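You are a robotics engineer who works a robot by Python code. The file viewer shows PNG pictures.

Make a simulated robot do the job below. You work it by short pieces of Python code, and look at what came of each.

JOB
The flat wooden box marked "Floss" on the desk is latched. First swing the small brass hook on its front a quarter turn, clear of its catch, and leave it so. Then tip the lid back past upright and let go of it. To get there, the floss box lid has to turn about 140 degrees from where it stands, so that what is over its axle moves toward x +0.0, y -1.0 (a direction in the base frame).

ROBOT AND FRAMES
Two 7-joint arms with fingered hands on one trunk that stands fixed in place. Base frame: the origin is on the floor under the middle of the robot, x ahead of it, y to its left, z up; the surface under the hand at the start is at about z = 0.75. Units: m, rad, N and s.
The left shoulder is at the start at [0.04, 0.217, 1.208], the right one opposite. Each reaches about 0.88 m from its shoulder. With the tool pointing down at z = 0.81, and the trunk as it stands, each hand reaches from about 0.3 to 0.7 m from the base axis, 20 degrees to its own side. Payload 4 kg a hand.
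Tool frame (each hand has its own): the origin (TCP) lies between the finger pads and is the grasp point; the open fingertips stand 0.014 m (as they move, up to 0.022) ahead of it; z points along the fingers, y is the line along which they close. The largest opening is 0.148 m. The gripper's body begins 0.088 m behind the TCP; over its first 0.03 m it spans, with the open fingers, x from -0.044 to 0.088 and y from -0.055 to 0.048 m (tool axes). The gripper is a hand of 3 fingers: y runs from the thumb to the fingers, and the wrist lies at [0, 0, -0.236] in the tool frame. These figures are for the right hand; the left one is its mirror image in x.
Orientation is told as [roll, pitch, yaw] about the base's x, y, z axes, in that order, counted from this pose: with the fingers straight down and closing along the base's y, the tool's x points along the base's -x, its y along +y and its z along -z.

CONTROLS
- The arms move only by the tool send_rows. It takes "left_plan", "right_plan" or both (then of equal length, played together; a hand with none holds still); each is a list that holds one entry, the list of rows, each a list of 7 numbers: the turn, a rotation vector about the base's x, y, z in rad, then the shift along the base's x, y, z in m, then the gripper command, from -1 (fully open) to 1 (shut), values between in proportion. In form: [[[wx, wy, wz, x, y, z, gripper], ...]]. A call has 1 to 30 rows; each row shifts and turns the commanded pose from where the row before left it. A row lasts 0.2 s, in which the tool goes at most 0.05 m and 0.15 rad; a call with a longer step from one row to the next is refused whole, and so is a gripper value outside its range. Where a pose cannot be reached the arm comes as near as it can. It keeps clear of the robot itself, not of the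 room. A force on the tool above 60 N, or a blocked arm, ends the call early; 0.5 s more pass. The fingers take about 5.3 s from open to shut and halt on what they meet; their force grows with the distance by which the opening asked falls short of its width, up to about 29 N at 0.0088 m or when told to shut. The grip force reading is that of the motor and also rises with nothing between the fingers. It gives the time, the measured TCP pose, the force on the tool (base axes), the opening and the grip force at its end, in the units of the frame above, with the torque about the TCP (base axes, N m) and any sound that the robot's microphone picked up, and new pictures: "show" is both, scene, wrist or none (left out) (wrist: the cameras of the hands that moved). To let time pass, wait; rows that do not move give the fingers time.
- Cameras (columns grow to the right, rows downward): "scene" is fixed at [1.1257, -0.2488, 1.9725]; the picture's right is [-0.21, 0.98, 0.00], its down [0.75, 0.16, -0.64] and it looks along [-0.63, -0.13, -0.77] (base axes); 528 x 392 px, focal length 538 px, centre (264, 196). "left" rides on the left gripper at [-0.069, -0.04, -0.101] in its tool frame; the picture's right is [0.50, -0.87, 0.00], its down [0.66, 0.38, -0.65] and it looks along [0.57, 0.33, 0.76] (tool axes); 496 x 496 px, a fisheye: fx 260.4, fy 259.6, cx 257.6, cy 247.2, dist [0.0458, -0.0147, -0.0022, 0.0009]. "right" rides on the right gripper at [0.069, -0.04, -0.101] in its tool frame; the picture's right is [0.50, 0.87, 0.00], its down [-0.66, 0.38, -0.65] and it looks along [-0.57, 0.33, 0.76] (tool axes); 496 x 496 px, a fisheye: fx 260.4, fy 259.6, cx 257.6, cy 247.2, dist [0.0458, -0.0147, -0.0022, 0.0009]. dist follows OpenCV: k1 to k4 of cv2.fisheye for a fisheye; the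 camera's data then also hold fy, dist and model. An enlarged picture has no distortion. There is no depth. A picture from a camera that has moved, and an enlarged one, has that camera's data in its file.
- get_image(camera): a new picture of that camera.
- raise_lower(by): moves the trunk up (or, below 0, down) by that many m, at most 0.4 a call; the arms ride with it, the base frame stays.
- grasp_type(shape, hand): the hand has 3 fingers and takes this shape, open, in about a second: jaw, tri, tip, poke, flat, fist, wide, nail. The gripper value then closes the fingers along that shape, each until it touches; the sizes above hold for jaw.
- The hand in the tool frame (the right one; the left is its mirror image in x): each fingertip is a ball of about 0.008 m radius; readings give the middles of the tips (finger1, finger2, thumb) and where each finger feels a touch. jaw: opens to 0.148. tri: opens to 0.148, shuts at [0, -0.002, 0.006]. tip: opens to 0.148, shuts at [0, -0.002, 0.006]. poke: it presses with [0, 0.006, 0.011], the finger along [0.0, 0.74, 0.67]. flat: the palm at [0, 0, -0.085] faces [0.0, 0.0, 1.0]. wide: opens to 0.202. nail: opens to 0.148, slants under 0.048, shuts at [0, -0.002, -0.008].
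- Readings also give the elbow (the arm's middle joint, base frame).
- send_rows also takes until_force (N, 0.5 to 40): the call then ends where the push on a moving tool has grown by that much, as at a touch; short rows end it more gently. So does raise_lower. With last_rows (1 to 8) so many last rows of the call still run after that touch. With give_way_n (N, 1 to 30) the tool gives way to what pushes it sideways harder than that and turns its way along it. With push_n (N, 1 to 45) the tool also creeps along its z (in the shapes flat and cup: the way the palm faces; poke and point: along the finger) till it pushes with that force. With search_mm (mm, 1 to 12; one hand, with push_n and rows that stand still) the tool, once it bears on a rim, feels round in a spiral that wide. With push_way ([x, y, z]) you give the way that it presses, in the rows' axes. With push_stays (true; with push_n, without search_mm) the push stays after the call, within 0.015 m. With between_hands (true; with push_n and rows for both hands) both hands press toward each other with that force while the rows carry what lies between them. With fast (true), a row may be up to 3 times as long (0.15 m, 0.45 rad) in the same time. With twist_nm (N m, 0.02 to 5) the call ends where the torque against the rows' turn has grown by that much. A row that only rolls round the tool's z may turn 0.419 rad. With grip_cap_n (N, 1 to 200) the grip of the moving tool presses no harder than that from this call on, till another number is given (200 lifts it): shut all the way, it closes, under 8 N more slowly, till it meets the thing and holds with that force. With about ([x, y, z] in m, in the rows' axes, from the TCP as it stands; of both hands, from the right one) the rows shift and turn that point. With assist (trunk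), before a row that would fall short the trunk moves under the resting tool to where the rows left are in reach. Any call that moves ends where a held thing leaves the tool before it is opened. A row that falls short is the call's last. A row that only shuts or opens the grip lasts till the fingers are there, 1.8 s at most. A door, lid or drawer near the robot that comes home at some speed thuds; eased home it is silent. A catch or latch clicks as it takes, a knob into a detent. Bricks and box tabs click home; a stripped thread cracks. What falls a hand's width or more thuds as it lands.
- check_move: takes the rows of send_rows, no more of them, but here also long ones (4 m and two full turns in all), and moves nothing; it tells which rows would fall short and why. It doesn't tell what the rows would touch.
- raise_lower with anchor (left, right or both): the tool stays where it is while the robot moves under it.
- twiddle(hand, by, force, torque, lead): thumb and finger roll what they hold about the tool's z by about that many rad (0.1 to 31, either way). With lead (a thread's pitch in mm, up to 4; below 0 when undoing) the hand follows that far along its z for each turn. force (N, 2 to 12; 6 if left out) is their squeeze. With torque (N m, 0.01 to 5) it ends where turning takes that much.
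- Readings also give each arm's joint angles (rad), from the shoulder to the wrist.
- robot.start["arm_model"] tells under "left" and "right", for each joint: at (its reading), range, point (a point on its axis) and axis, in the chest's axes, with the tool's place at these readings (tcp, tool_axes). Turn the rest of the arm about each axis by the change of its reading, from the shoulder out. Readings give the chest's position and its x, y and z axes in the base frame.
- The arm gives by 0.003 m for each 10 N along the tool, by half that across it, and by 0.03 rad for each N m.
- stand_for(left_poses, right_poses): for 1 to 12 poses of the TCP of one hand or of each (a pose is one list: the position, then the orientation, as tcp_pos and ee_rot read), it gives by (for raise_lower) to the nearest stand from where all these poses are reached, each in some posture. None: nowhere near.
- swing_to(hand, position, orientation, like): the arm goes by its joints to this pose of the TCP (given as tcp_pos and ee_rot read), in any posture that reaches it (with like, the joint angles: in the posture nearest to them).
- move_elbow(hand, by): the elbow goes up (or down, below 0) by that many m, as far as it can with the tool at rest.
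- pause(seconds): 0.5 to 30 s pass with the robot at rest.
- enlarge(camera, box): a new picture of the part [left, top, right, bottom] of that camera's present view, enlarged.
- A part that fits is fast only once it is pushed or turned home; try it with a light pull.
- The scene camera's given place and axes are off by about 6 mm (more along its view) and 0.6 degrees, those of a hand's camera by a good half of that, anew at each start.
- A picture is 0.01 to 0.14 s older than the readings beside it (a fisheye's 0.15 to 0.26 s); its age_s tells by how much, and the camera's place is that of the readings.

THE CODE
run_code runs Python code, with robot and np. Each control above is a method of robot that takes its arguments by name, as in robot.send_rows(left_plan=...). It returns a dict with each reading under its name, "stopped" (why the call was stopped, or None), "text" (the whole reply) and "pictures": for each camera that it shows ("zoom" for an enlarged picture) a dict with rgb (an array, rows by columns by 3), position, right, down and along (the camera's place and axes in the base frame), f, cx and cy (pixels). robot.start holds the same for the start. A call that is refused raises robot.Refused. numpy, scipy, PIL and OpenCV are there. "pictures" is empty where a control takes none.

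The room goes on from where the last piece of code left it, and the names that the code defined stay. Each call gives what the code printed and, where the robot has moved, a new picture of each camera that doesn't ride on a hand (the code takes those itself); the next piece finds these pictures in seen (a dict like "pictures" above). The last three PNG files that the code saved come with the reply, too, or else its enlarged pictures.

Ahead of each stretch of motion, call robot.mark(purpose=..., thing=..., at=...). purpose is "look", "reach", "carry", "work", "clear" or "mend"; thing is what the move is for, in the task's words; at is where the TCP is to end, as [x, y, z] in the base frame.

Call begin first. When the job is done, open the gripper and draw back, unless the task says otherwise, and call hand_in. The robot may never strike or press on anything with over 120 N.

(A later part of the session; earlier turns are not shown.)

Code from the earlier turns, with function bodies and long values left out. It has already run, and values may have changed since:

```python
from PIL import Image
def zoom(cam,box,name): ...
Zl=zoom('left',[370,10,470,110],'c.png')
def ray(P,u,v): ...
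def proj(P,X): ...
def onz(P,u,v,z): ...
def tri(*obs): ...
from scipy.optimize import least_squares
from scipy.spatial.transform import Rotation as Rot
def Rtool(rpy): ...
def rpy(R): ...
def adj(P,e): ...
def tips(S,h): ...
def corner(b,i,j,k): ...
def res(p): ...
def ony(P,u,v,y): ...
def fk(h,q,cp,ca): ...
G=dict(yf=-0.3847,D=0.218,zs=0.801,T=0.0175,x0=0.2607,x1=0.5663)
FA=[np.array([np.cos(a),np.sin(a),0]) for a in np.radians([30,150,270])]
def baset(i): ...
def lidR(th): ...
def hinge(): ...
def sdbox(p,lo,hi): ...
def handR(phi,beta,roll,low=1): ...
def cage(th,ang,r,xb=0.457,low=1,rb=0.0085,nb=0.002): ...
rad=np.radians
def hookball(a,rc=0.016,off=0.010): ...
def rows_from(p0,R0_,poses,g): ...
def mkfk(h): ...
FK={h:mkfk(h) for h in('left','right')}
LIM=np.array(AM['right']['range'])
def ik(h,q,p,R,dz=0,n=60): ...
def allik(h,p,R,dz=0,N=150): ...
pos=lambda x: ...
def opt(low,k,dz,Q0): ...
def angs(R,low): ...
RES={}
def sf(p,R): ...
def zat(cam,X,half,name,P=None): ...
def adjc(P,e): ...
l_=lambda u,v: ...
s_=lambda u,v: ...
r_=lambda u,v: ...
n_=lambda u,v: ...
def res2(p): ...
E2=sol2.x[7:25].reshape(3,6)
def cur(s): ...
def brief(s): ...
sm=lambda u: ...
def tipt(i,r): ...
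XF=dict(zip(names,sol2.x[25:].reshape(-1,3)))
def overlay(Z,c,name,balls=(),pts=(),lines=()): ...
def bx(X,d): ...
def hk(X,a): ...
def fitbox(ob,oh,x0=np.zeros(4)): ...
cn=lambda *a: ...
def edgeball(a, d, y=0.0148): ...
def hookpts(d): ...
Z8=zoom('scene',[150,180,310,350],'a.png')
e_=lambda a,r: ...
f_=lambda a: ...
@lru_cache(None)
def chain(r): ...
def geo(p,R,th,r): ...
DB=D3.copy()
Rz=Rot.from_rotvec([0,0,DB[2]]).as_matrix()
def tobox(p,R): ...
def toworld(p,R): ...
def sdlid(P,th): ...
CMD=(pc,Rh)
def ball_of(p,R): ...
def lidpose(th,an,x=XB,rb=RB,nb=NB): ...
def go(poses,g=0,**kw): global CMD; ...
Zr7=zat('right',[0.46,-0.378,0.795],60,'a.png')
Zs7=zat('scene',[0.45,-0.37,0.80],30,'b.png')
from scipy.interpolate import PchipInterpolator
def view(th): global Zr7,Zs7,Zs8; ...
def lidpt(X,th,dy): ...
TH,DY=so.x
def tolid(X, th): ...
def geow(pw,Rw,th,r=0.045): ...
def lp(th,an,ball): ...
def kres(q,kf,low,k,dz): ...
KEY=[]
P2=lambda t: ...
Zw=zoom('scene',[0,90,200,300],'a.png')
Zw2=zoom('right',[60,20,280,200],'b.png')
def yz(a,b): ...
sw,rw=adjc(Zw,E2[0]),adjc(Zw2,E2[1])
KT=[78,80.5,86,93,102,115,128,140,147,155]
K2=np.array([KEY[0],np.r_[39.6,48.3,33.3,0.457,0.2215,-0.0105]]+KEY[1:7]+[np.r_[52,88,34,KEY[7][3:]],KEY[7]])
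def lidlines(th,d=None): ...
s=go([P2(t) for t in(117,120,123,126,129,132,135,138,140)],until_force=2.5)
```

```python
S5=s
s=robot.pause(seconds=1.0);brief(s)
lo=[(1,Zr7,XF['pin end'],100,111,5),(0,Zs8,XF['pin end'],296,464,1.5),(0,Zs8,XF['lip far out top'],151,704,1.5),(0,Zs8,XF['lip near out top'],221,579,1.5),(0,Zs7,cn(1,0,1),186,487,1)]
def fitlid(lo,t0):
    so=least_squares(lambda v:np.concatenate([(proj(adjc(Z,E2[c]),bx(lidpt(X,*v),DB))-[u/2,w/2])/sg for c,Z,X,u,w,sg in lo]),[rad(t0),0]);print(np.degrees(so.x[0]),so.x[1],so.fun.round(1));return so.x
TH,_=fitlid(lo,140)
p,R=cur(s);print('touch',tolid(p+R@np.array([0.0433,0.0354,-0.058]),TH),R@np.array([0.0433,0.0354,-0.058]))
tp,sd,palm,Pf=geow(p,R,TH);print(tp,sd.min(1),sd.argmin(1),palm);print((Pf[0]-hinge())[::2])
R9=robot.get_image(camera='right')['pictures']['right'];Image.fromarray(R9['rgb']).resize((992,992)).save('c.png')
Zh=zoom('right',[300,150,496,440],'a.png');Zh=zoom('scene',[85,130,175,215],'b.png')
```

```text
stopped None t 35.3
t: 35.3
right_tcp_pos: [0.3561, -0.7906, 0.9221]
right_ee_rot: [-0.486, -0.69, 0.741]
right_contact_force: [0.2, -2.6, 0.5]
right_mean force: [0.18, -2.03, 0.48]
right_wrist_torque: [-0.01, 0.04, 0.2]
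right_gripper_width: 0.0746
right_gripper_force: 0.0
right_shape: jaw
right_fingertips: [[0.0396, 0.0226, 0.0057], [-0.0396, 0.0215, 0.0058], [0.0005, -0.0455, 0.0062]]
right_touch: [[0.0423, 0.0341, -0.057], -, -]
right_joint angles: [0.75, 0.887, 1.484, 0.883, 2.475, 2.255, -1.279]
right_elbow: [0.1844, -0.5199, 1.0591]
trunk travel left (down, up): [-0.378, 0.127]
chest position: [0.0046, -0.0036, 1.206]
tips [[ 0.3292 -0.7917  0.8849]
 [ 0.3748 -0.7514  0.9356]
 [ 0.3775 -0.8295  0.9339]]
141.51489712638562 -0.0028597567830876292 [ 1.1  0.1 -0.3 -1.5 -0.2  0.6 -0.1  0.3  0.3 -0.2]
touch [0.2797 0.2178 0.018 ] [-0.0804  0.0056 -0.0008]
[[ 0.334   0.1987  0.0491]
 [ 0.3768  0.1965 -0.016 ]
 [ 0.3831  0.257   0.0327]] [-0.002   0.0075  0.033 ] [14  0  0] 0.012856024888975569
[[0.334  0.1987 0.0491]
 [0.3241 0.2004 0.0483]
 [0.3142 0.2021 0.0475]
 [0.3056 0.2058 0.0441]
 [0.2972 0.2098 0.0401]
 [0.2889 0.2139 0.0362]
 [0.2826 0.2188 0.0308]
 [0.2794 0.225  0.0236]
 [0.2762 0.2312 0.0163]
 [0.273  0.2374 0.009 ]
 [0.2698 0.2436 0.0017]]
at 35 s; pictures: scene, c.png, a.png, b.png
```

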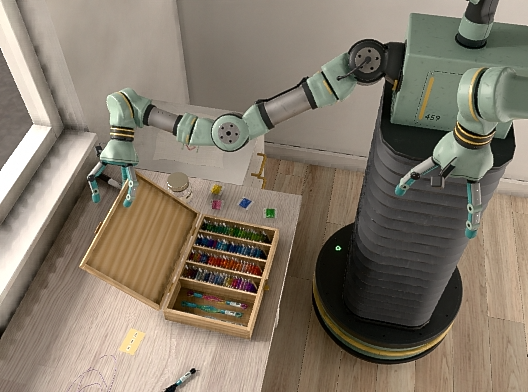

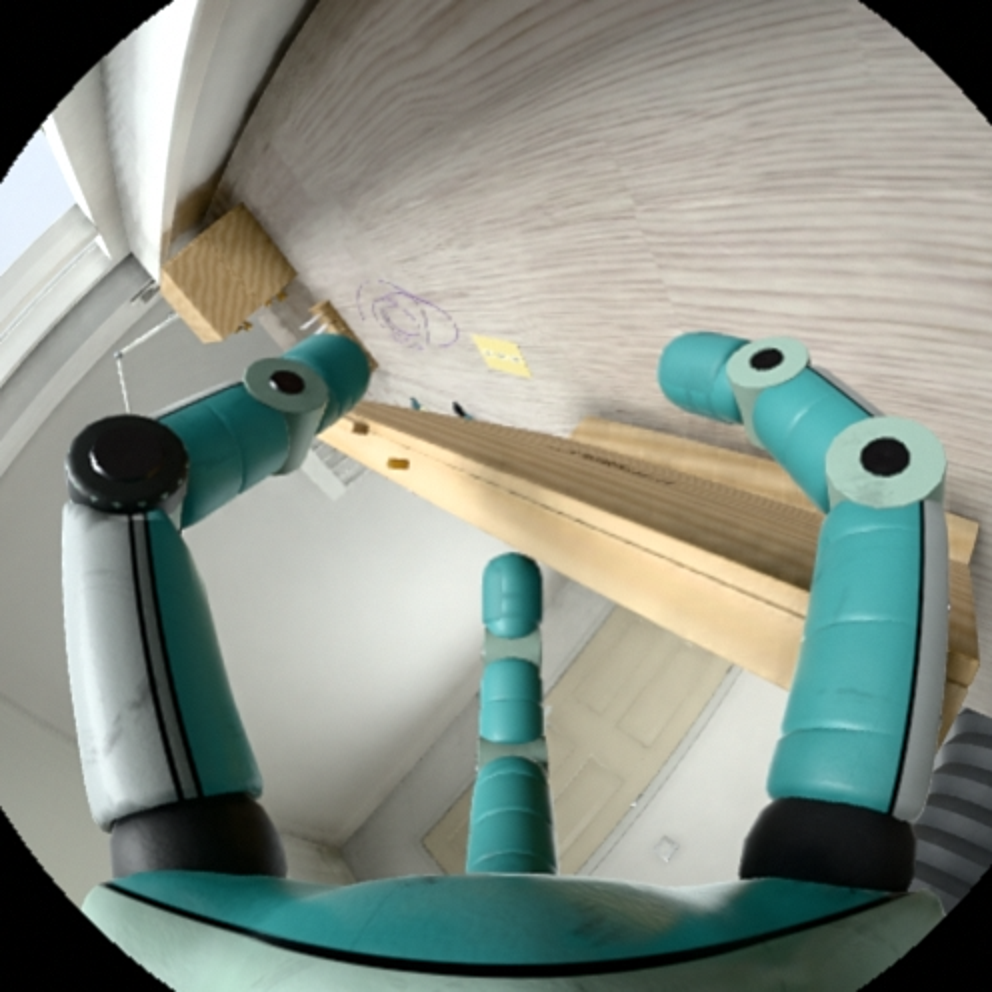

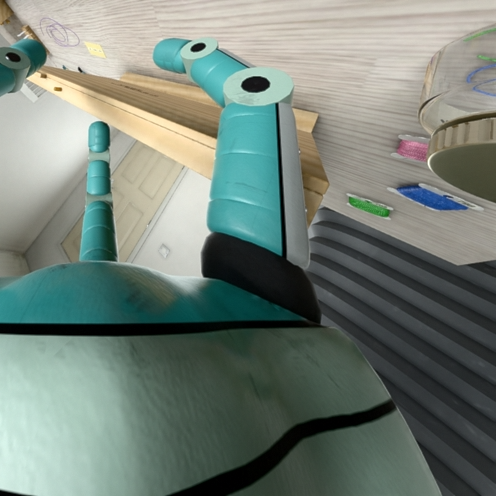

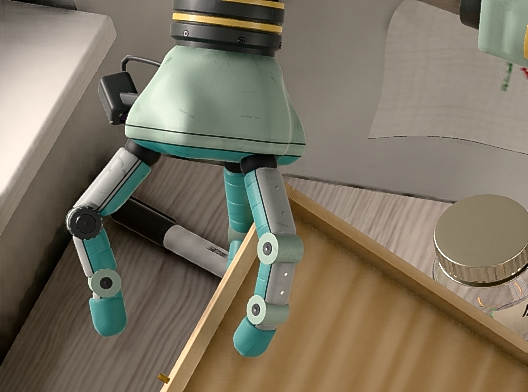

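```python
Zj=zoom('scene',[125,160,205,220],'a.png');Zk=zoom('right',[400,130,496,400],'b.png');Zm=zoom('left',[440,80,496,180],'c.png')
sj=adjc(Zs7,E2[0]);sl=adjc(Zl,E2[2])
print('jar top',tri((sj,538/2,177/2),(sl,425,364)))
s0=adjc(Z8,E2[0]);print('spool base',onz(s0,131/2,68/2,0.748),'top',[onz(s0,124/2,32/2,z) for z in(0.775,0.785,0.795)],'marker end',onz(s0,72/2,58/2,0.757))
```

```text
jar top (array([ 0.1937, -0.6856,  0.8415]), [0.001, 0.001])
spool base [ 0.1944 -0.8027  0.748 ] top [array([ 0.1872, -0.8053,  0.775 ]), array([ 0.195 , -0.8007,  0.785 ]), array([ 0.2028, -0.796 ,  0.795 ])] marker end [ 0.2011 -0.8388  0.757 ]
at 35 s; pictures: a.png, b.png, c.png
```

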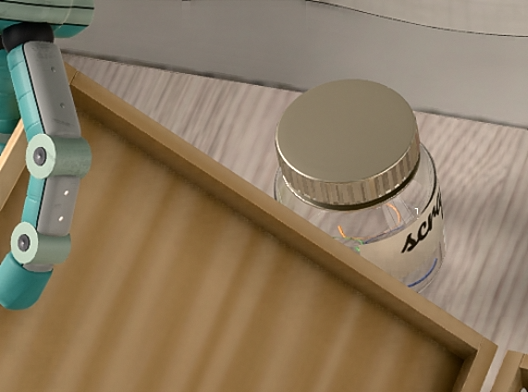

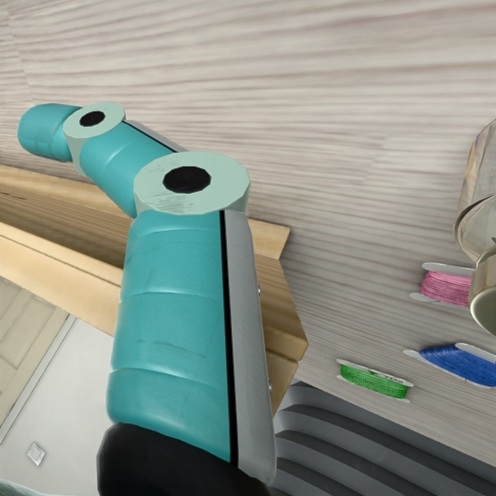

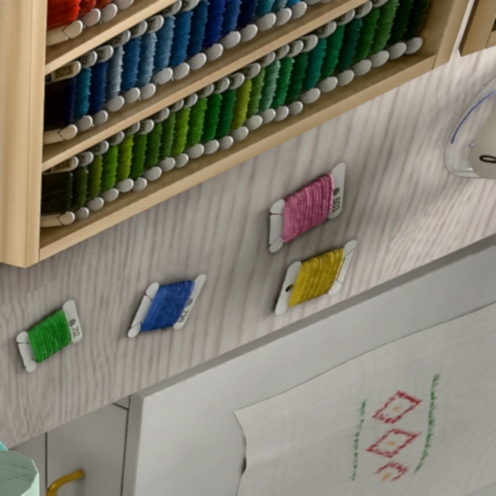

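```python
rS=np.r_[0.0085,np.full(21,0.0093)]
def sdcyl(P,c,r,top):
    a=np.hypot(P[:,0]-c[0],P[:,1]-c[1])-r;b=P[:,2]-top
    return np.hypot(pos(a),pos(b))+np.minimum(np.maximum(a,b),0)
def sdseg(P,a,b,r):
    a=np.array(a);d=np.array(b)-a;t=np.clip((P-a)@d/(d@d),0,1);return np.linalg.norm(P-a-t[:,None]*d,axis=1)-r
def obst(p,R,pts,r=0.045):
    c=chain(r);Pf=np.concatenate([p+(c[:,:1]*FA[i]+c[:,1:]*np.array([0,0,1]))@R.T for i in range(3)])
    T=np.array([[*(FA[i][:2]*0.033),-0.105] for i in range(3)]+[[0,0,-0.125],[0,0,-0.16],[0,0,-0.2],[0,0,-0.236],[0.073,-0.042,-0.108]])
    Fa=pts[3]+(pts[5]-pts[3])*np.linspace(0,1,8)[:,None]
    P=np.r_[Pf,p+T@R.T,Fa];rr=np.r_[np.full(66,0.0105),[0.02]*3,0.04,0.035,0.045,0.06,0.022,0.07,np.full(7,0.05)]
    return np.array([(sdcyl(P,(0.194,-0.686),0.034,0.843)-rr).min(),(sdcyl(P,(0.195,-0.802),0.013,0.786)-rr).min(),(sdseg(P,[0.201,-0.839,0.757],[0.15,-0.96,0.757],0.01)-rr).min(),(P[:,2]-0.748-rr).min(),(P[:,1]+0.955-rr).min()])
qn=np.array(s['right_joint angles']);PN=(np.array([0.3556,-0.790,0.9228]),CMD[1])
def kres(q,kf,low,k,dz):
    ty,t=kf[:2];pw,Rw,pts,J=FK['right'](q,dz);o=[]
    if ty=='0':return 30*(q-qs),pw,Rw
    o+=list(3*pos(LIM[:,0]+0.3-q))+list(3*pos(q-LIM[:,1]+0.3))+[3*pos(abs(q[5])-2.3),6*pos(0.75-q[3])]
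    tp,sd,palm,Pf=geow(pw,Rw,rad(t))
    o+=[1000*(sd[k].min()),500*pos(tp[k,1]-0.200),3000*pos(0.0255-tp[k,2]),500*pos(0.28-tp[k,0]),1000*pos(tp[low,2]+0.0125),500*pos(0.010-palm),500*pos(0.004-sd[low].min()),500*pos(0.008-sd[2].min())]
    o+=list(500*pos(np.array([0.03,0.015,0.02,0.005,0.04])-obst(pw,Rw,pts)))
    return np.array(o),pw,Rw
KF=[('0',141.5)]+[('s',t) for t in(146,151,156,161,166,171,176,181)]
for dz in(0,-0.08,-0.15):
    qs,e,_=ik('right',qn,*PN,dz);q=qs;Q0=[qs]
    for kf in KF[1:]:
        u=(kf[1]-141.5)/39.5
        q,e,_=ik('right',q,*lp(kf[1],[47+15*u,95-15*u,24+35*u],[0.376-0.04*u,0.195-0.02*u,-0.016]),dz);Q0.append(q)
    c,Q=opt(1,0,dz,Q0);print('dz',dz,c);RES['d',dz]=Q
    for q,kf in zip(Q,KF):
        pw,Rw,pts,_=FK['right'](q,dz)
        tp,sd,palm,Pf=geow(pw,Rw,rad(kf[1]));an=angs(Rz.T@Rw,1);sl_=(sd[0].min()-geow(pw,Rw,rad(kf[1]+.25))[1][0].min())/0.00097
        print(kf[1],q.round(2),an.round(),round(np.linalg.norm(pts[5]-pts[1]),3),tp[0].round(3),tp[1].round(3),tp[2].round(3),sd.min(1).round(3),(Pf[0,sd[0].argmin()]-hinge()).round(3),round(sl_,2),round(palm,3),obst(pw,Rw,pts).round(3))
```

```text
dz 0 0.15180197222826006
141.5 [ 0.77  0.89  1.5   0.86  2.48  2.22 -1.26] [47. 95. 24.] 0.611 [0.334 0.198 0.048] [ 0.376  0.197 -0.017] [0.382 0.257 0.032] [-0.001  0.008  0.033] [0.279 0.224 0.023] 0.61 0.013 [0.111 0.131 0.155 0.127 0.066]
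146 [ 0.73  0.92  1.58  0.77  2.51  2.13 -1.29] [48. 95. 22.] 0.619 [0.323 0.2   0.053] [ 0.364  0.192 -0.012] [0.371 0.257 0.03 ] [-0.     0.004  0.032] [0.266 0.226 0.022] 0.47 0.013 [0.104 0.109 0.132 0.109 0.057]
151 [ 0.71  0.91  1.7   0.79  2.51  2.07 -1.21] [50. 91. 33.] 0.618 [0.309 0.2   0.051] [ 0.354  0.195 -0.012] [0.351 0.262 0.028] [-0.     0.004  0.036] [0.253 0.216 0.022] 0.49 0.026 [0.09  0.086 0.11  0.093 0.058]
156 [ 0.7   0.9   1.79  0.75  2.53  1.99 -1.17] [52. 88. 38.] 0.621 [0.31  0.197 0.05 ] [ 0.354  0.191 -0.013] [0.348 0.26  0.023] [0.    0.005 0.033] [0.252 0.208 0.02 ] 0.31 0.027 [0.084 0.069 0.094 0.075 0.061]
161 [ 0.68  0.89  1.89  0.75  2.56  1.92 -1.14] [55. 83. 45.] 0.621 [0.309 0.2   0.046] [ 0.352  0.194 -0.019] [0.341 0.264 0.014] [0.    0.01  0.037] [0.252 0.202 0.021] 0.36 0.03 [0.078 0.057 0.082 0.062 0.064]
166 [ 0.68  0.88  1.99  0.75  2.57  1.86 -1.12] [57. 78. 54.] 0.621 [0.308 0.2   0.042] [ 0.351  0.194 -0.023] [0.334 0.264 0.006] [0.    0.014 0.037] [0.254 0.194 0.023] 0.58 0.031 [0.065 0.045 0.07  0.047 0.07 ]
171 [ 0.68  0.87  2.11  0.75  2.59  1.79 -1.08] [58. 73. 64.] 0.621 [0.309 0.198 0.041] [ 0.35   0.193 -0.025] [0.327 0.262 0.002] [0.    0.016 0.035] [0.252 0.187 0.021] 0.29 0.03 [0.052 0.035 0.045 0.029 0.071]
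176 [ 0.67  0.85  2.21  0.74  2.6   1.74 -1.04] [59. 67. 74.] 0.622 [0.309 0.197 0.039] [ 0.347  0.193 -0.029] [ 0.32   0.261 -0.003] [0.    0.02  0.034] [0.252 0.181 0.02 ] 0.49 0.03 [0.038 0.017 0.024 0.013 0.072]
181 [ 0.57  0.86  2.27  0.74  2.6   1.85 -0.94] [61. 69. 82.] 0.622 [0.28  0.184 0.026] [ 0.315  0.188 -0.044] [ 0.285  0.252 -0.011] [0.    0.035 0.027] [0.275 0.182 0.026] 0.83 0.06 [0.031 0.015 0.033 0.009 0.08 ]
dz -0.08 0.16168730541511375
141.5 [ 0.82  0.94  1.3   0.96  2.43  2.46 -1.26] [47. 95. 24.] 0.6 [0.334 0.198 0.048] [ 0.376  0.197 -0.017] [0.382 0.257 0.032] [-0.001  0.008  0.033] [0.279 0.224 0.023] 0.61 0.013 [0.111 0.131 0.155 0.127 0.066]
146 [ 0.83  0.97  1.35  0.87  2.46  2.36 -1.28] [47. 96. 22.] 0.61 [0.331 0.2   0.051] [ 0.373  0.192 -0.014] [0.38  0.256 0.029] [0.    0.006 0.031] [0.275 0.227 0.02 ] 0.62 0.01 [0.109 0.115 0.138 0.111 0.056]
151 [ 0.78  0.93  1.5   0.94  2.43  2.34 -1.19] [50. 90. 35.] 0.601 [0.309 0.2   0.051] [ 0.354  0.198 -0.012] [0.35  0.263 0.03 ] [-0.     0.004  0.038] [0.252 0.215 0.021] 0.41 0.026 [0.089 0.086 0.11  0.093 0.059]
156 [ 0.78  0.91  1.58  0.94  2.44  2.27 -1.18] [52. 88. 38.] 0.602 [0.309 0.198 0.051] [ 0.354  0.192 -0.013] [0.348 0.26  0.024] [-0.     0.005  0.034] [0.252 0.208 0.02 ] 0.31 0.027 [0.085 0.07  0.094 0.075 0.06 ]
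161 [ 0.77  0.9   1.67  0.92  2.45  2.22 -1.17] [54. 87. 41.] 0.604 [0.311 0.193 0.049] [ 0.354  0.186 -0.015] [0.345 0.256 0.018] [0.    0.007 0.029] [0.252 0.2   0.02 ] 0.29 0.027 [0.075 0.055 0.08  0.057 0.064]
166 [ 0.76  0.89  1.77  0.9   2.47  2.17 -1.15] [57. 86. 45.] 0.606 [0.312 0.19  0.048] [ 0.354  0.181 -0.017] [0.342 0.252 0.013] [0.    0.009 0.025] [0.252 0.192 0.021] 0.36 0.027 [0.063 0.044 0.063 0.039 0.069]
171 [ 0.74  0.88  1.85  0.88  2.5   2.12 -1.14] [59. 85. 49.] 0.608 [0.314 0.188 0.047] [ 0.353  0.177 -0.02 ] [0.34  0.25  0.007] [-0.     0.011  0.022] [0.253 0.186 0.022] 0.43 0.026 [0.053 0.035 0.039 0.022 0.073]
176 [ 0.73  0.87  1.93  0.87  2.52  2.08 -1.14] [61. 81. 53.] 0.609 [0.313 0.192 0.042] [ 0.351  0.177 -0.025] [ 0.336  0.251 -0.004] [0.    0.016 0.024] [0.254 0.185 0.024] 0.6 0.027 [0.045 0.026 0.023 0.01  0.076]
181 [ 0.72  0.82  1.97  1.    2.54  2.13 -1.17] [62. 73. 62.] 0.594 [0.298 0.191 0.029] [ 0.335  0.173 -0.037] [ 0.315  0.247 -0.022] [-0.     0.029  0.028] [0.26  0.182 0.026] 0.83 0.042 [0.03  0.015 0.02  0.005 0.083]
dz -0.15 0.758477744217783
141.5 [ 0.91  1.03  1.11  0.97  2.4   2.61 -1.25] [47. 95. 24.] 0.598 [0.334 0.198 0.048] [ 0.376  0.197 -0.017] [0.382 0.257 0.032] [-0.001  0.008  0.033] [0.279 0.224 0.023] 0.61 0.013 [0.095 0.131 0.155 0.127 0.066]
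146 [ 0.9   1.02  1.24  0.94  2.43  2.53 -1.25] [50. 95. 25.] 0.602 [0.327 0.2   0.054] [ 0.368  0.196 -0.012] [0.372 0.26  0.032] [0.    0.004 0.035] [0.266 0.227 0.021] 0.42 0.01 [0.091 0.108 0.131 0.108 0.056]
151 [ 0.87  0.99  1.34  1.02  2.35  2.52 -1.12] [50. 88. 41.] 0.592 [0.308 0.2   0.049] [ 0.355  0.202 -0.012] [0.346 0.266 0.032] [-0.     0.004  0.041] [0.253 0.211 0.022] 0.53 0.027 [0.086 0.087 0.112 0.095 0.063]
156 [ 0.86  0.96  1.42  1.02  2.38  2.44 -1.17] [52. 87. 39.] 0.593 [0.31  0.2   0.051] [ 0.355  0.194 -0.012] [0.347 0.263 0.024] [-0.     0.004  0.036] [0.252 0.21  0.021] 0.42 0.026 [0.078 0.07  0.094 0.075 0.059]
161 [ 0.85  0.93  1.5   1.02  2.38  2.39 -1.17] [54. 86. 42.] 0.592 [0.311 0.197 0.051] [ 0.355  0.188 -0.012] [0.346 0.259 0.019] [0.    0.004 0.032] [0.253 0.202 0.022] 0.45 0.026 [0.066 0.054 0.079 0.056 0.062]
166 [ 0.84  0.91  1.59  1.03  2.39  2.36 -1.15] [56. 86. 45.] 0.591 [0.313 0.191 0.051] [ 0.355  0.182 -0.014] [0.344 0.253 0.015] [0.    0.006 0.026] [0.254 0.192 0.023] 0.58 0.025 [0.051 0.044 0.062 0.037 0.068]
171 [ 0.83  0.89  1.68  1.03  2.4   2.34 -1.14] [59. 85. 49.] 0.591 [0.315 0.187 0.049] [ 0.355  0.177 -0.018] [0.341 0.249 0.009] [0.    0.009 0.022] [0.254 0.185 0.024] 0.61 0.024 [0.037 0.036 0.038 0.02  0.074]
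176 [ 0.83  0.89  1.72  1.01  2.38  2.31 -1.14] [59. 85. 50.] 0.594 [0.313 0.189 0.046] [ 0.353  0.175 -0.02 ] [0.338 0.248 0.002] [0.    0.011 0.021] [0.252 0.185 0.021] 0.29 0.026 [0.03  0.027 0.023 0.007 0.075]
181 [ 0.82  0.88  1.76  1.07  2.29  2.39 -1.14] [58. 84. 56.] 0.586 [0.293 0.186 0.031] [ 0.334  0.173 -0.033] [ 0.316  0.246 -0.013] [-0.     0.025  0.021] [0.259 0.179 0.026] 0.81 0.049 [0.03  0.015 0.021 0.005 0.081]
at 35 s; pictures: none, as the robot has not moved
```

```python
tp0=geow(*CMD,rad(141.3))[0][0];an0=angs(Rz.T@CMD[1],1);print(tp0,an0)
KT3=[141.3,146,151,156,161,166,171,176,181]
K3=np.array([np.r_[an0,tp0[:2]],[49,94,27,.320,.200],[52,91,33,.307,.199],[54,88,39,.303,.196],[56,84,46,.301,.194],[58,79,54,.299,.193],[60,74,63,.297,.192],[61,70,72,.294,.191],[62,67,80,.289,.190]])
PK3=PchipInterpolator(KT3,K3)
def lp1(th,an,tip):
    R=handR(*rad(an));H=hinge()+[0,DY,0];return toworld(H+lidR(rad(th))@(np.array(tip)-[0,DY,0])-R@tipt(0,0.045),R)
def sdf1(pw,Rw,th):
    Pf=geow(pw,Rw,th)[3][0];u=np.linspace(0,21,169);P=np.c_[[np.interp(u,np.arange(22),Pf[:,j]) for j in range(3)]].T
    d=sdlid(P,0)-0.009;return d.min(),P[d.argmin()]-hinge()
def P3(t):
    k=PK3(t);ns=np.arange(0.09,0.0,-0.0005)
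    for n in ns:
        if sdf1(*lp1(t,k[:3],[k[3],k[4],n]),rad(t))[0]<0:break
    return lp1(t,k[:3],[k[3],k[4],n])
q=qn
for t in [141.3]+list(range(143,182,2)):
    pw,Rw=P3(t);q,e,pts=ik('right',q,pw,Rw);tp,sd,palm,_=geow(pw,Rw,rad(t));d,c=sdf1(pw,Rw,rad(t))
    print(t,pw,round(np.linalg.norm(pts[5]-pts[1]),3),tp[0].round(3),c.round(3),round((d-sdf1(pw,Rw,rad(t+.5))[0])/0.0019,2),sd.min(1).round(3)[1:],round(palm,3),obst(pw,Rw,pts).round(3))
print(robot.check_move(right_plan=[rows_from(*CMD,[P3(t) for t in range(143,182,2)],0)])['text'])
```

```text
[0.333  0.1982 0.0481] [47.0912 95.1423 23.6729]
141.3 [ 0.3549 -0.7903  0.9223] 0.611 [0.333 0.198 0.049] [0.278 0.225 0.023] 0.6 [0.007 0.033] 0.012 [0.111 0.13  0.154 0.127 0.066]
143 [ 0.3496 -0.7946  0.9167] 0.614 [0.328 0.199 0.05 ] [0.272 0.225 0.023] 0.58 [0.006 0.034] 0.012 [0.107 0.122 0.146 0.121 0.062]
145 [ 0.3434 -0.8     0.9087] 0.618 [0.323 0.2   0.053] [0.265 0.226 0.022] 0.55 [0.004 0.036] 0.013 [0.103 0.111 0.134 0.112 0.059]
147 [ 0.337  -0.8048  0.8997] 0.621 [0.317 0.2   0.056] [0.258 0.225 0.023] 0.59 [0.001 0.037] 0.017 [0.098 0.099 0.122 0.103 0.056]
149 [ 0.3302 -0.8049  0.8973] 0.618 [0.311 0.2   0.051] [0.253 0.219 0.021] 0.46 [0.006 0.036] 0.024 [0.092 0.093 0.117 0.1   0.059]
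151 [ 0.3253 -0.8029  0.8983] 0.612 [0.307 0.199 0.042] [0.253 0.21  0.021] 0.5 [0.015 0.034] 0.032 [0.086 0.09  0.116 0.101 0.063]
153 [ 0.3225 -0.8038  0.8934] 0.611 [0.305 0.198 0.039] [0.257 0.204 0.025] 0.85 [0.017 0.034] 0.035 [0.082 0.084 0.11  0.096 0.065]
155 [ 0.3204 -0.8051  0.8866] 0.612 [0.304 0.197 0.039] [0.256 0.2   0.025] 0.84 [0.018 0.033] 0.036 [0.079 0.077 0.104 0.089 0.066]
157 [ 0.3186 -0.8064  0.8804] 0.612 [0.303 0.196 0.038] [0.257 0.197 0.025] 0.83 [0.019 0.032] 0.038 [0.076 0.07  0.098 0.082 0.068]
159 [ 0.317  -0.8077  0.8739] 0.613 [0.302 0.195 0.037] [0.257 0.195 0.025] 0.82 [0.019 0.032] 0.04 [0.073 0.063 0.092 0.075 0.07 ]
161 [ 0.3153 -0.809   0.8675] 0.613 [0.301 0.194 0.037] [0.257 0.192 0.025] 0.81 [0.02  0.032] 0.041 [0.071 0.057 0.086 0.069 0.072]
163 [ 0.3135 -0.8101  0.8616] 0.613 [0.3   0.194 0.036] [0.257 0.19  0.025] 0.8 [0.021 0.031] 0.042 [0.067 0.051 0.081 0.062 0.074]
165 [ 0.3117 -0.8111  0.8557] 0.613 [0.299 0.193 0.035] [0.257 0.188 0.025] 0.8 [0.022 0.031] 0.043 [0.061 0.045 0.076 0.056 0.077]
167 [ 0.3097 -0.8121  0.8494] 0.614 [0.299 0.193 0.034] [0.257 0.186 0.025] 0.8 [0.023 0.031] 0.044 [0.056 0.039 0.068 0.049 0.079]
169 [ 0.3077 -0.8127  0.8439] 0.614 [0.298 0.192 0.033] [0.257 0.184 0.025] 0.8 [0.025 0.031] 0.045 [0.051 0.035 0.06  0.043 0.079]
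171 [ 0.3056 -0.8134  0.838 ] 0.615 [0.297 0.192 0.032] [0.257 0.183 0.025] 0.79 [0.027 0.031] 0.046 [0.047 0.031 0.052 0.037 0.078]
173 [ 0.3034 -0.8141  0.8314] 0.617 [0.296 0.192 0.031] [0.257 0.181 0.025] 0.79 [0.028 0.031] 0.046 [0.044 0.027 0.044 0.03  0.077]
175 [ 0.3011 -0.8146  0.8252] 0.618 [0.295 0.191 0.03 ] [0.257 0.18  0.025] 0.79 [0.029 0.031] 0.047 [0.041 0.024 0.037 0.024 0.077]
177 [ 0.2985 -0.8149  0.819 ] 0.62 [0.293 0.191 0.03 ] [0.258 0.179 0.026] 0.79 [0.031 0.031] 0.048 [0.037 0.02  0.031 0.018 0.077]
179 [ 0.2955 -0.8149  0.8134] 0.622 [0.291 0.19  0.028] [0.258 0.178 0.025] 0.79 [0.033 0.031] 0.05 [0.033 0.016 0.027 0.013 0.077]
181 [ 0.2921 -0.8147  0.8072] 0.624 [0.289 0.19  0.027] [0.258 0.178 0.026] 0.79 [0.034 0.031] 0.051 [0.031 0.014 0.024 0.007 0.077]
every row is in reach
right fingertips at the last pose, as now bent (base frame): [[0.285, -0.793, 0.766], [0.32, -0.795, 0.837], [0.289, -0.86, 0.808]]
at 35 s; pictures: scene
```

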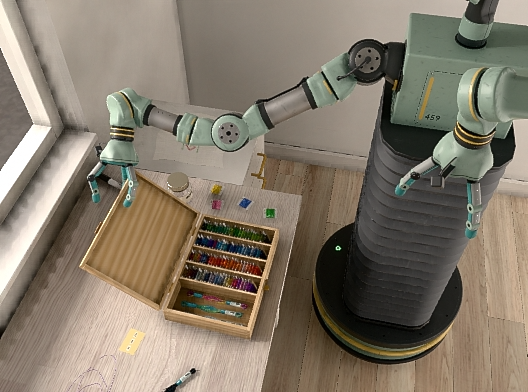

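```python
K3[1,:3]=[47.5,93.5,27];K3[2,:3]=[50,91,33];K3[3,:3]=[53,88,39]
NS=PchipInterpolator(KT3,[tp0[2],0.048,0.044,0.039,0.037,0.0345,0.032,0.030,0.027])
P4=lambda t:lp1(t,PK3(t)[:3],[*PK3(t)[3:],float(NS(t))])
PK3=PchipInterpolator(KT3,K3)
for t in(143,145,147,149,151):print(t,geow(*P3(t),rad(t))[1].min(1),geow(*P3(t),rad(t))[0][0])
robot.mark(purpose='work',thing='floss box lid',at=[float(x) for x in P4(154)[0]])
s=go([P4(t) for t in(142.5,144,146,148,150,152,154)],until_force=3)
view(154)
```

```text
143 [-0.      0.0053  0.0343] [0.3282 0.1992 0.051 ]
145 [-0.0003  0.0023  0.0357] [0.3227 0.1999 0.0535]
147 [-0.0002 -0.0016  0.0372] [0.3171 0.1999 0.057 ]
149 [-0.0004  0.0002  0.0366] [0.3112 0.1996 0.055 ]
151 [-0.0004  0.0098  0.0342] [0.307  0.199  0.0455]
stopped None t 38.0
t: 38.0
right_tcp_pos: [0.3234, -0.8061, 0.887]
right_ee_rot: [-0.488, -0.795, 0.59]
right_contact_force: [-1.7, -0.9, -0.8]
right_wrist_torque: [-0.02, 0.0, 0.02]
right_gripper_width: 0.0752
right_gripper_force: 0.1
right_shape: jaw
right_fingertips: [[0.0396, 0.0226, 0.0057], [-0.0396, 0.0215, 0.0058], [0.0005, -0.0455, 0.0062]]
right_touch: [[0.0436, 0.0274, -0.0491], -, -]
right_joint angles: [0.73, 0.883, 1.77, 0.874, 2.426, 2.147, -1.267]
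right_elbow: [0.1749, -0.5174, 1.0484]
right joints allow a turn about the tool's z of: [4.363, -1.92]
trunk travel left (down, up): [-0.378, 0.127]
chest position: [0.004, -0.0037, 1.2075]
tips [[ 0.3    -0.801   0.8478]
 [ 0.3464 -0.7711  0.9046]
 [ 0.3377 -0.8484  0.8977]]
cmd [ 0.3224 -0.8052  0.8881]
at 38 s; pictures: scene, a.png, b.png, c.png
```

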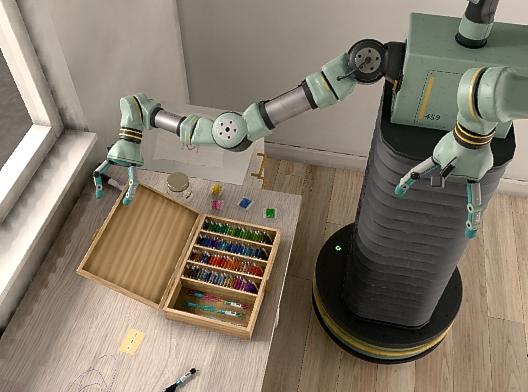

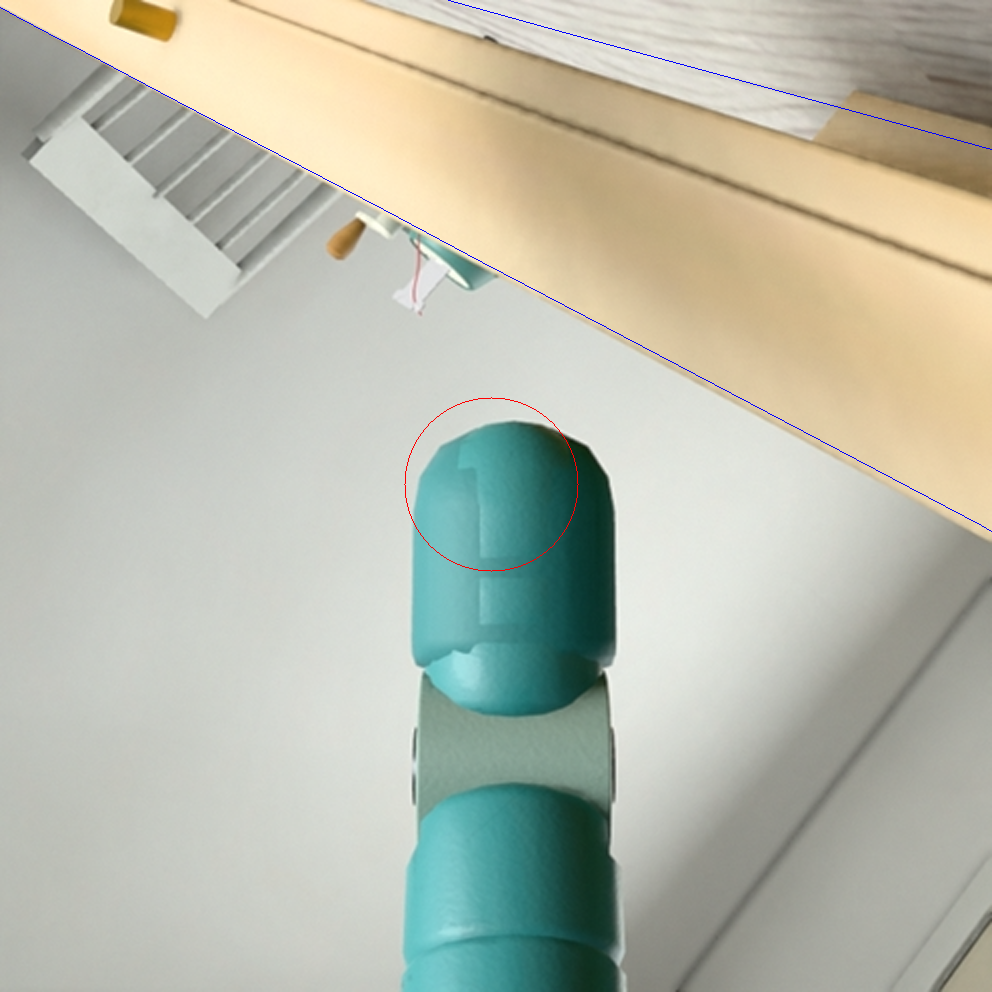

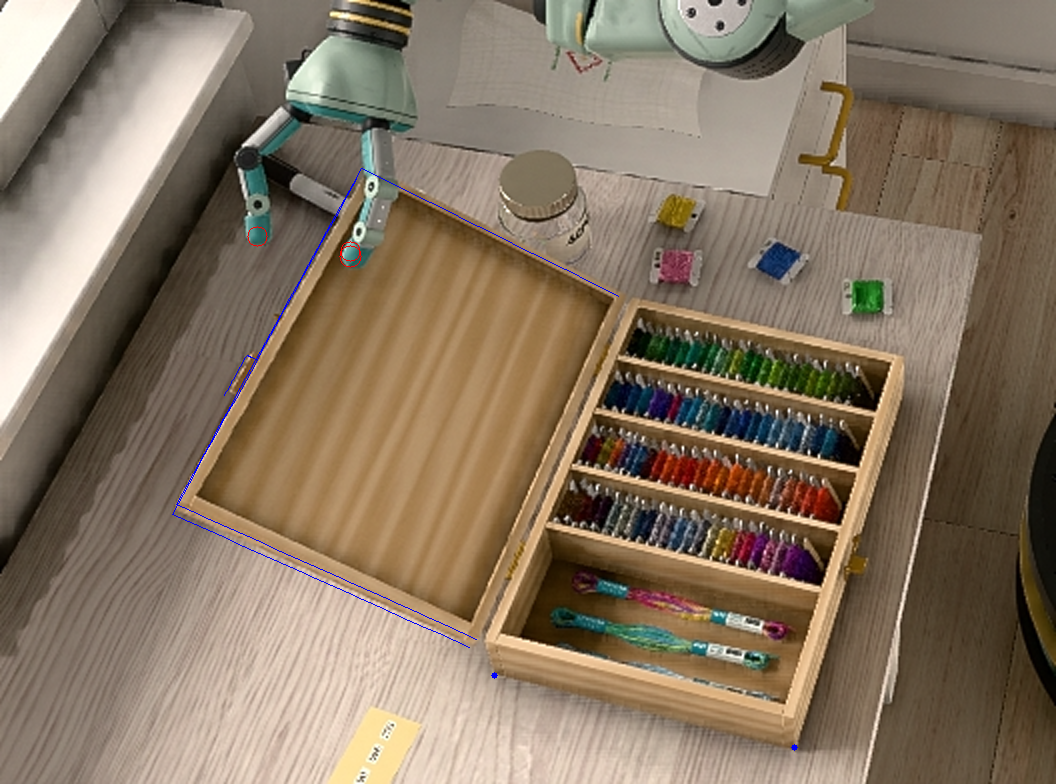

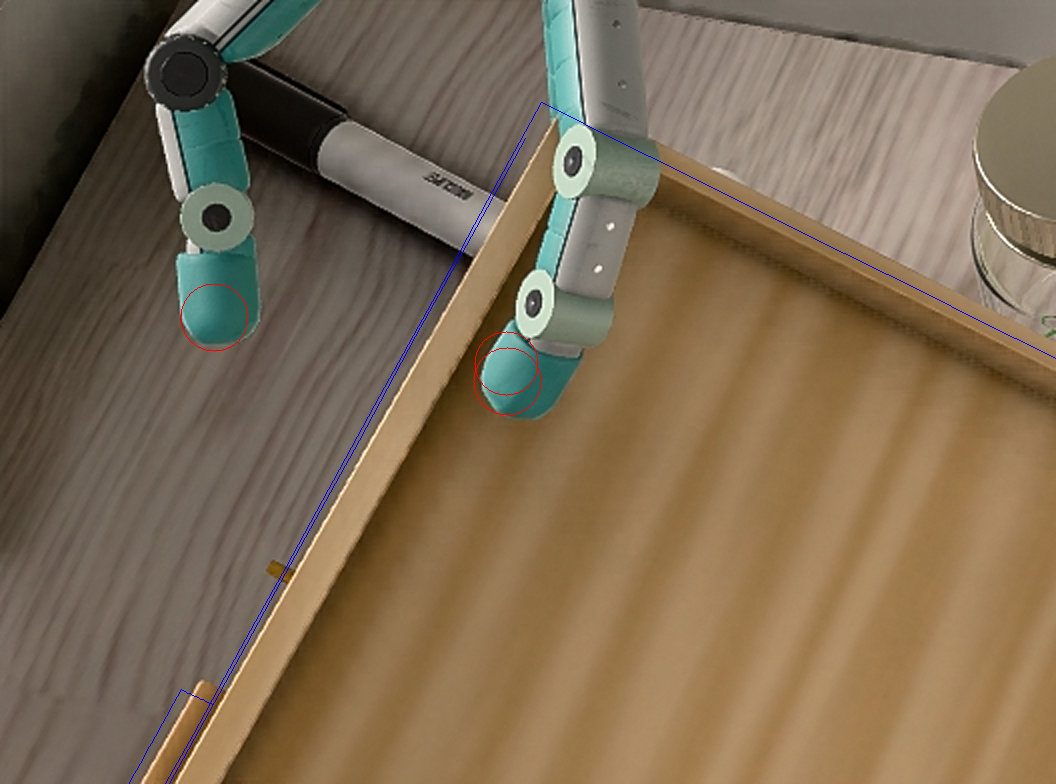

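```python
S6=s
def fitall(bo,lo,t0):
    def f(v):
        return np.concatenate([(proj(adjc(Z,E2[c]),bx(lidpt(X,v[3],DY),v))-[u/2,w/2])/sg for c,Z,X,u,w,sg in lo]+[(proj(adjc(Z,E2[c]),bx(X,v))-[u/2,w/2])/sg for c,Z,X,u,w,sg in bo])
    so=least_squares(f,np.r_[DB[:3],rad(t0)]);print(so.x[:2],np.degrees(so.x[2:]),so.fun.round(1));return so.x
seam=lambda i,j:np.r_[cn(i,j,0)[:2],G['zs']]
v=fitall([(0,Zs7,seam(-1,0),904,357,1),(0,Zs7,seam(-1,1),630,298,1),(0,Zs7,seam(1,1),485,641,1),(0,Zs7,cn(1,0,0),791,749,1.5)],
 [(1,Zr7,XF['pin end'],113,11,6),(0,Zs8,XF['pin end'],270,567,1.5),(0,Zs8,XF['lip near out bot'],201,680,1.5),(0,Zs7,seam(1,0),178,506,1)],153)
DB=v.copy();Rz=Rot.from_rotvec([0,0,DB[2]]).as_matrix();TH=v[3]
p,R=cur(s);print('touch',tolid(p+R@np.array([0.0436,0.0274,-0.0491]),TH))
tp,sd,palm,Pf=geow(*CMD,TH);print(tp,sd.min(1),angs(Rz.T@CMD[1],1),sdf1(*CMD,TH))
R9=robot.get_image(camera='right')['pictures']['right'];Image.fromarray(R9['rgb']).resize((992,992)).save('c.png')
```

```text
[0.0145 0.0035] [ -3.0336 153.8248] [ 0.2  0.  -1.2  0.1 -0.7  0.6  1.2 -3.  -0.2  0.5  1.2  0.5  0.7  0.2
  1.3  0.6]
touch [0.2613 0.2128 0.0178]
[[ 0.3074  0.2016  0.0436]
 [ 0.3512  0.1972 -0.0208]
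 [ 0.3468  0.2642  0.0188]] [-0.0004  0.0123  0.0371] [51.7766 90.3238 35.215 ] (np.float64(-0.00041165345941590256), array([0.2528, 0.2115, 0.0208]))
at 38 s; pictures: c.png
```

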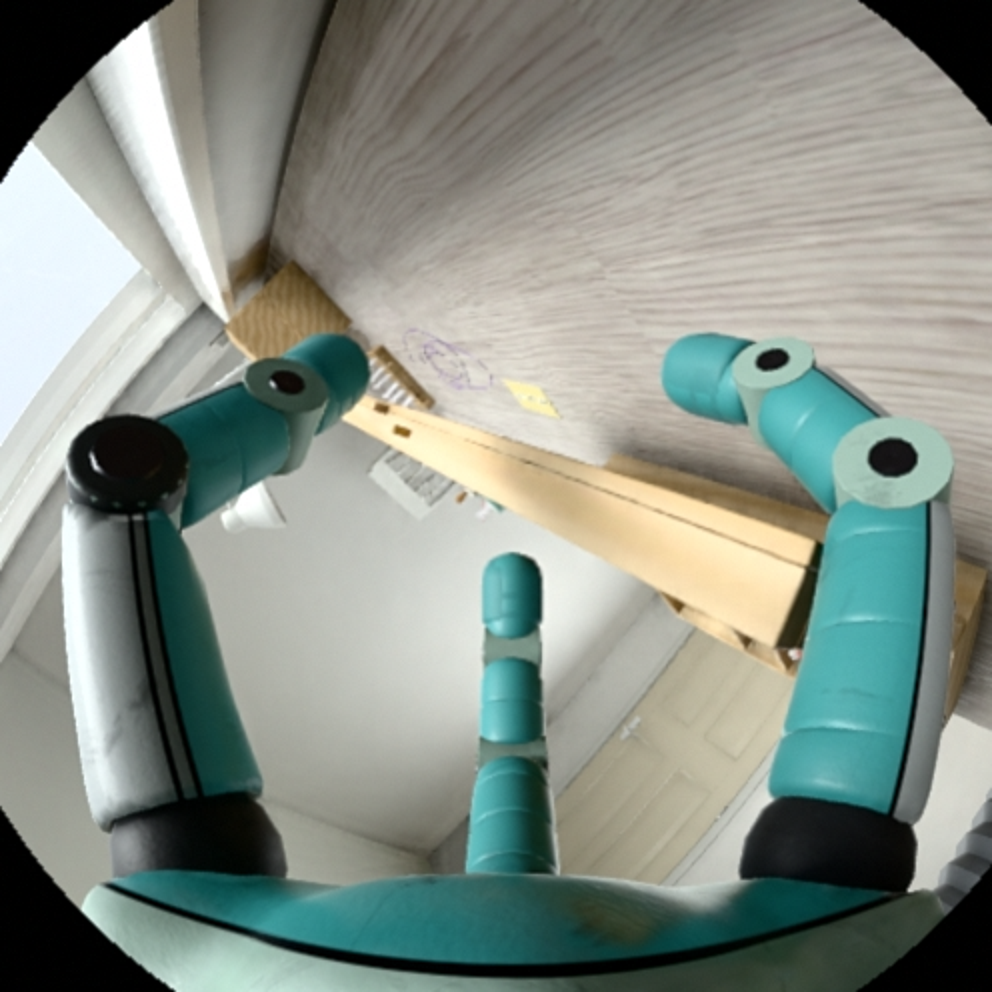

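```python
an0=angs(Rz.T@CMD[1],1)
KT3=[153.8,158,162,166,171,176,181]
K3=np.array([np.r_[an0,tp[0,:2]],[54,87,41,.303,.197],[56,83,47,.301,.194],[58,79,54,.299,.193],[60,74,63,.297,.192],[61,70,72,.295,.191],[62,67,80,.292,.190]])
PK3=PchipInterpolator(KT3,K3)
NS=PchipInterpolator(KT3,[tp[0,2]]+[geow(*P3(t),rad(t))[0][0,2] for t in KT3[1:]]);print(NS(KT3))
q=np.array(s['right_joint angles'])
for t in(168,176,179,181):
    q,e,pts=ik('right',q,*P4(t));print(t,obst(*P4(t),pts))
robot.mark(purpose='work',thing='floss box lid',at=[float(x) for x in P4(170)[0]])
s=go([P4(t) for t in(155.5,158,160.5,163,165.5,168,170)],until_force=2.2)
view(170)
R9=robot.get_image(camera='right')['pictures']['right'];overlay(R9,1,'a.png',(),(),lidlines(170)[:2])
```

```text
[0.0436 0.039  0.037  0.035  0.032  0.03   0.0275]
168 [0.0471 0.0369 0.0654 0.0462 0.084 ]
176 [0.0329 0.0204 0.0365 0.0215 0.082 ]
179 [0.027  0.0125 0.0291 0.0125 0.0821]
181 [0.024  0.01   0.0259 0.0068 0.0824]
stopped None t 41.8
t: 41.8
right_tcp_pos: [0.3047, -0.8084, 0.8412]
right_ee_rot: [-0.458, -0.998, 0.324]
right_contact_force: [-1.0, 0.0, -1.1]
right_wrist_torque: [-0.07, -0.08, 0.01]
right_gripper_width: 0.0747
right_gripper_force: 0.1
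right_shape: jaw
right_fingertips: [[0.0396, 0.0226, 0.0057], [-0.0396, 0.0215, 0.0058], [0.0005, -0.0455, 0.0062]]
right_touch: [[0.0444, 0.0302, -0.0338], -, -]
right_joint angles: [0.693, 0.824, 2.082, 0.918, 2.513, 1.998, -1.176]
right_elbow: [0.172, -0.5064, 1.0231]
right joints allow a turn about the tool's z of: [4.363, -1.92]
trunk travel left (down, up): [-0.378, 0.127]
chest position: [0.0042, -0.0036, 1.2075]
tips [[ 0.2907 -0.7944  0.7997]
 [ 0.3314 -0.7818  0.8665]
 [ 0.3067 -0.8537  0.8487]]
cmd [ 0.3034 -0.808   0.8409]
at 42 s; pictures: scene, b.png, c.png, a.png
```

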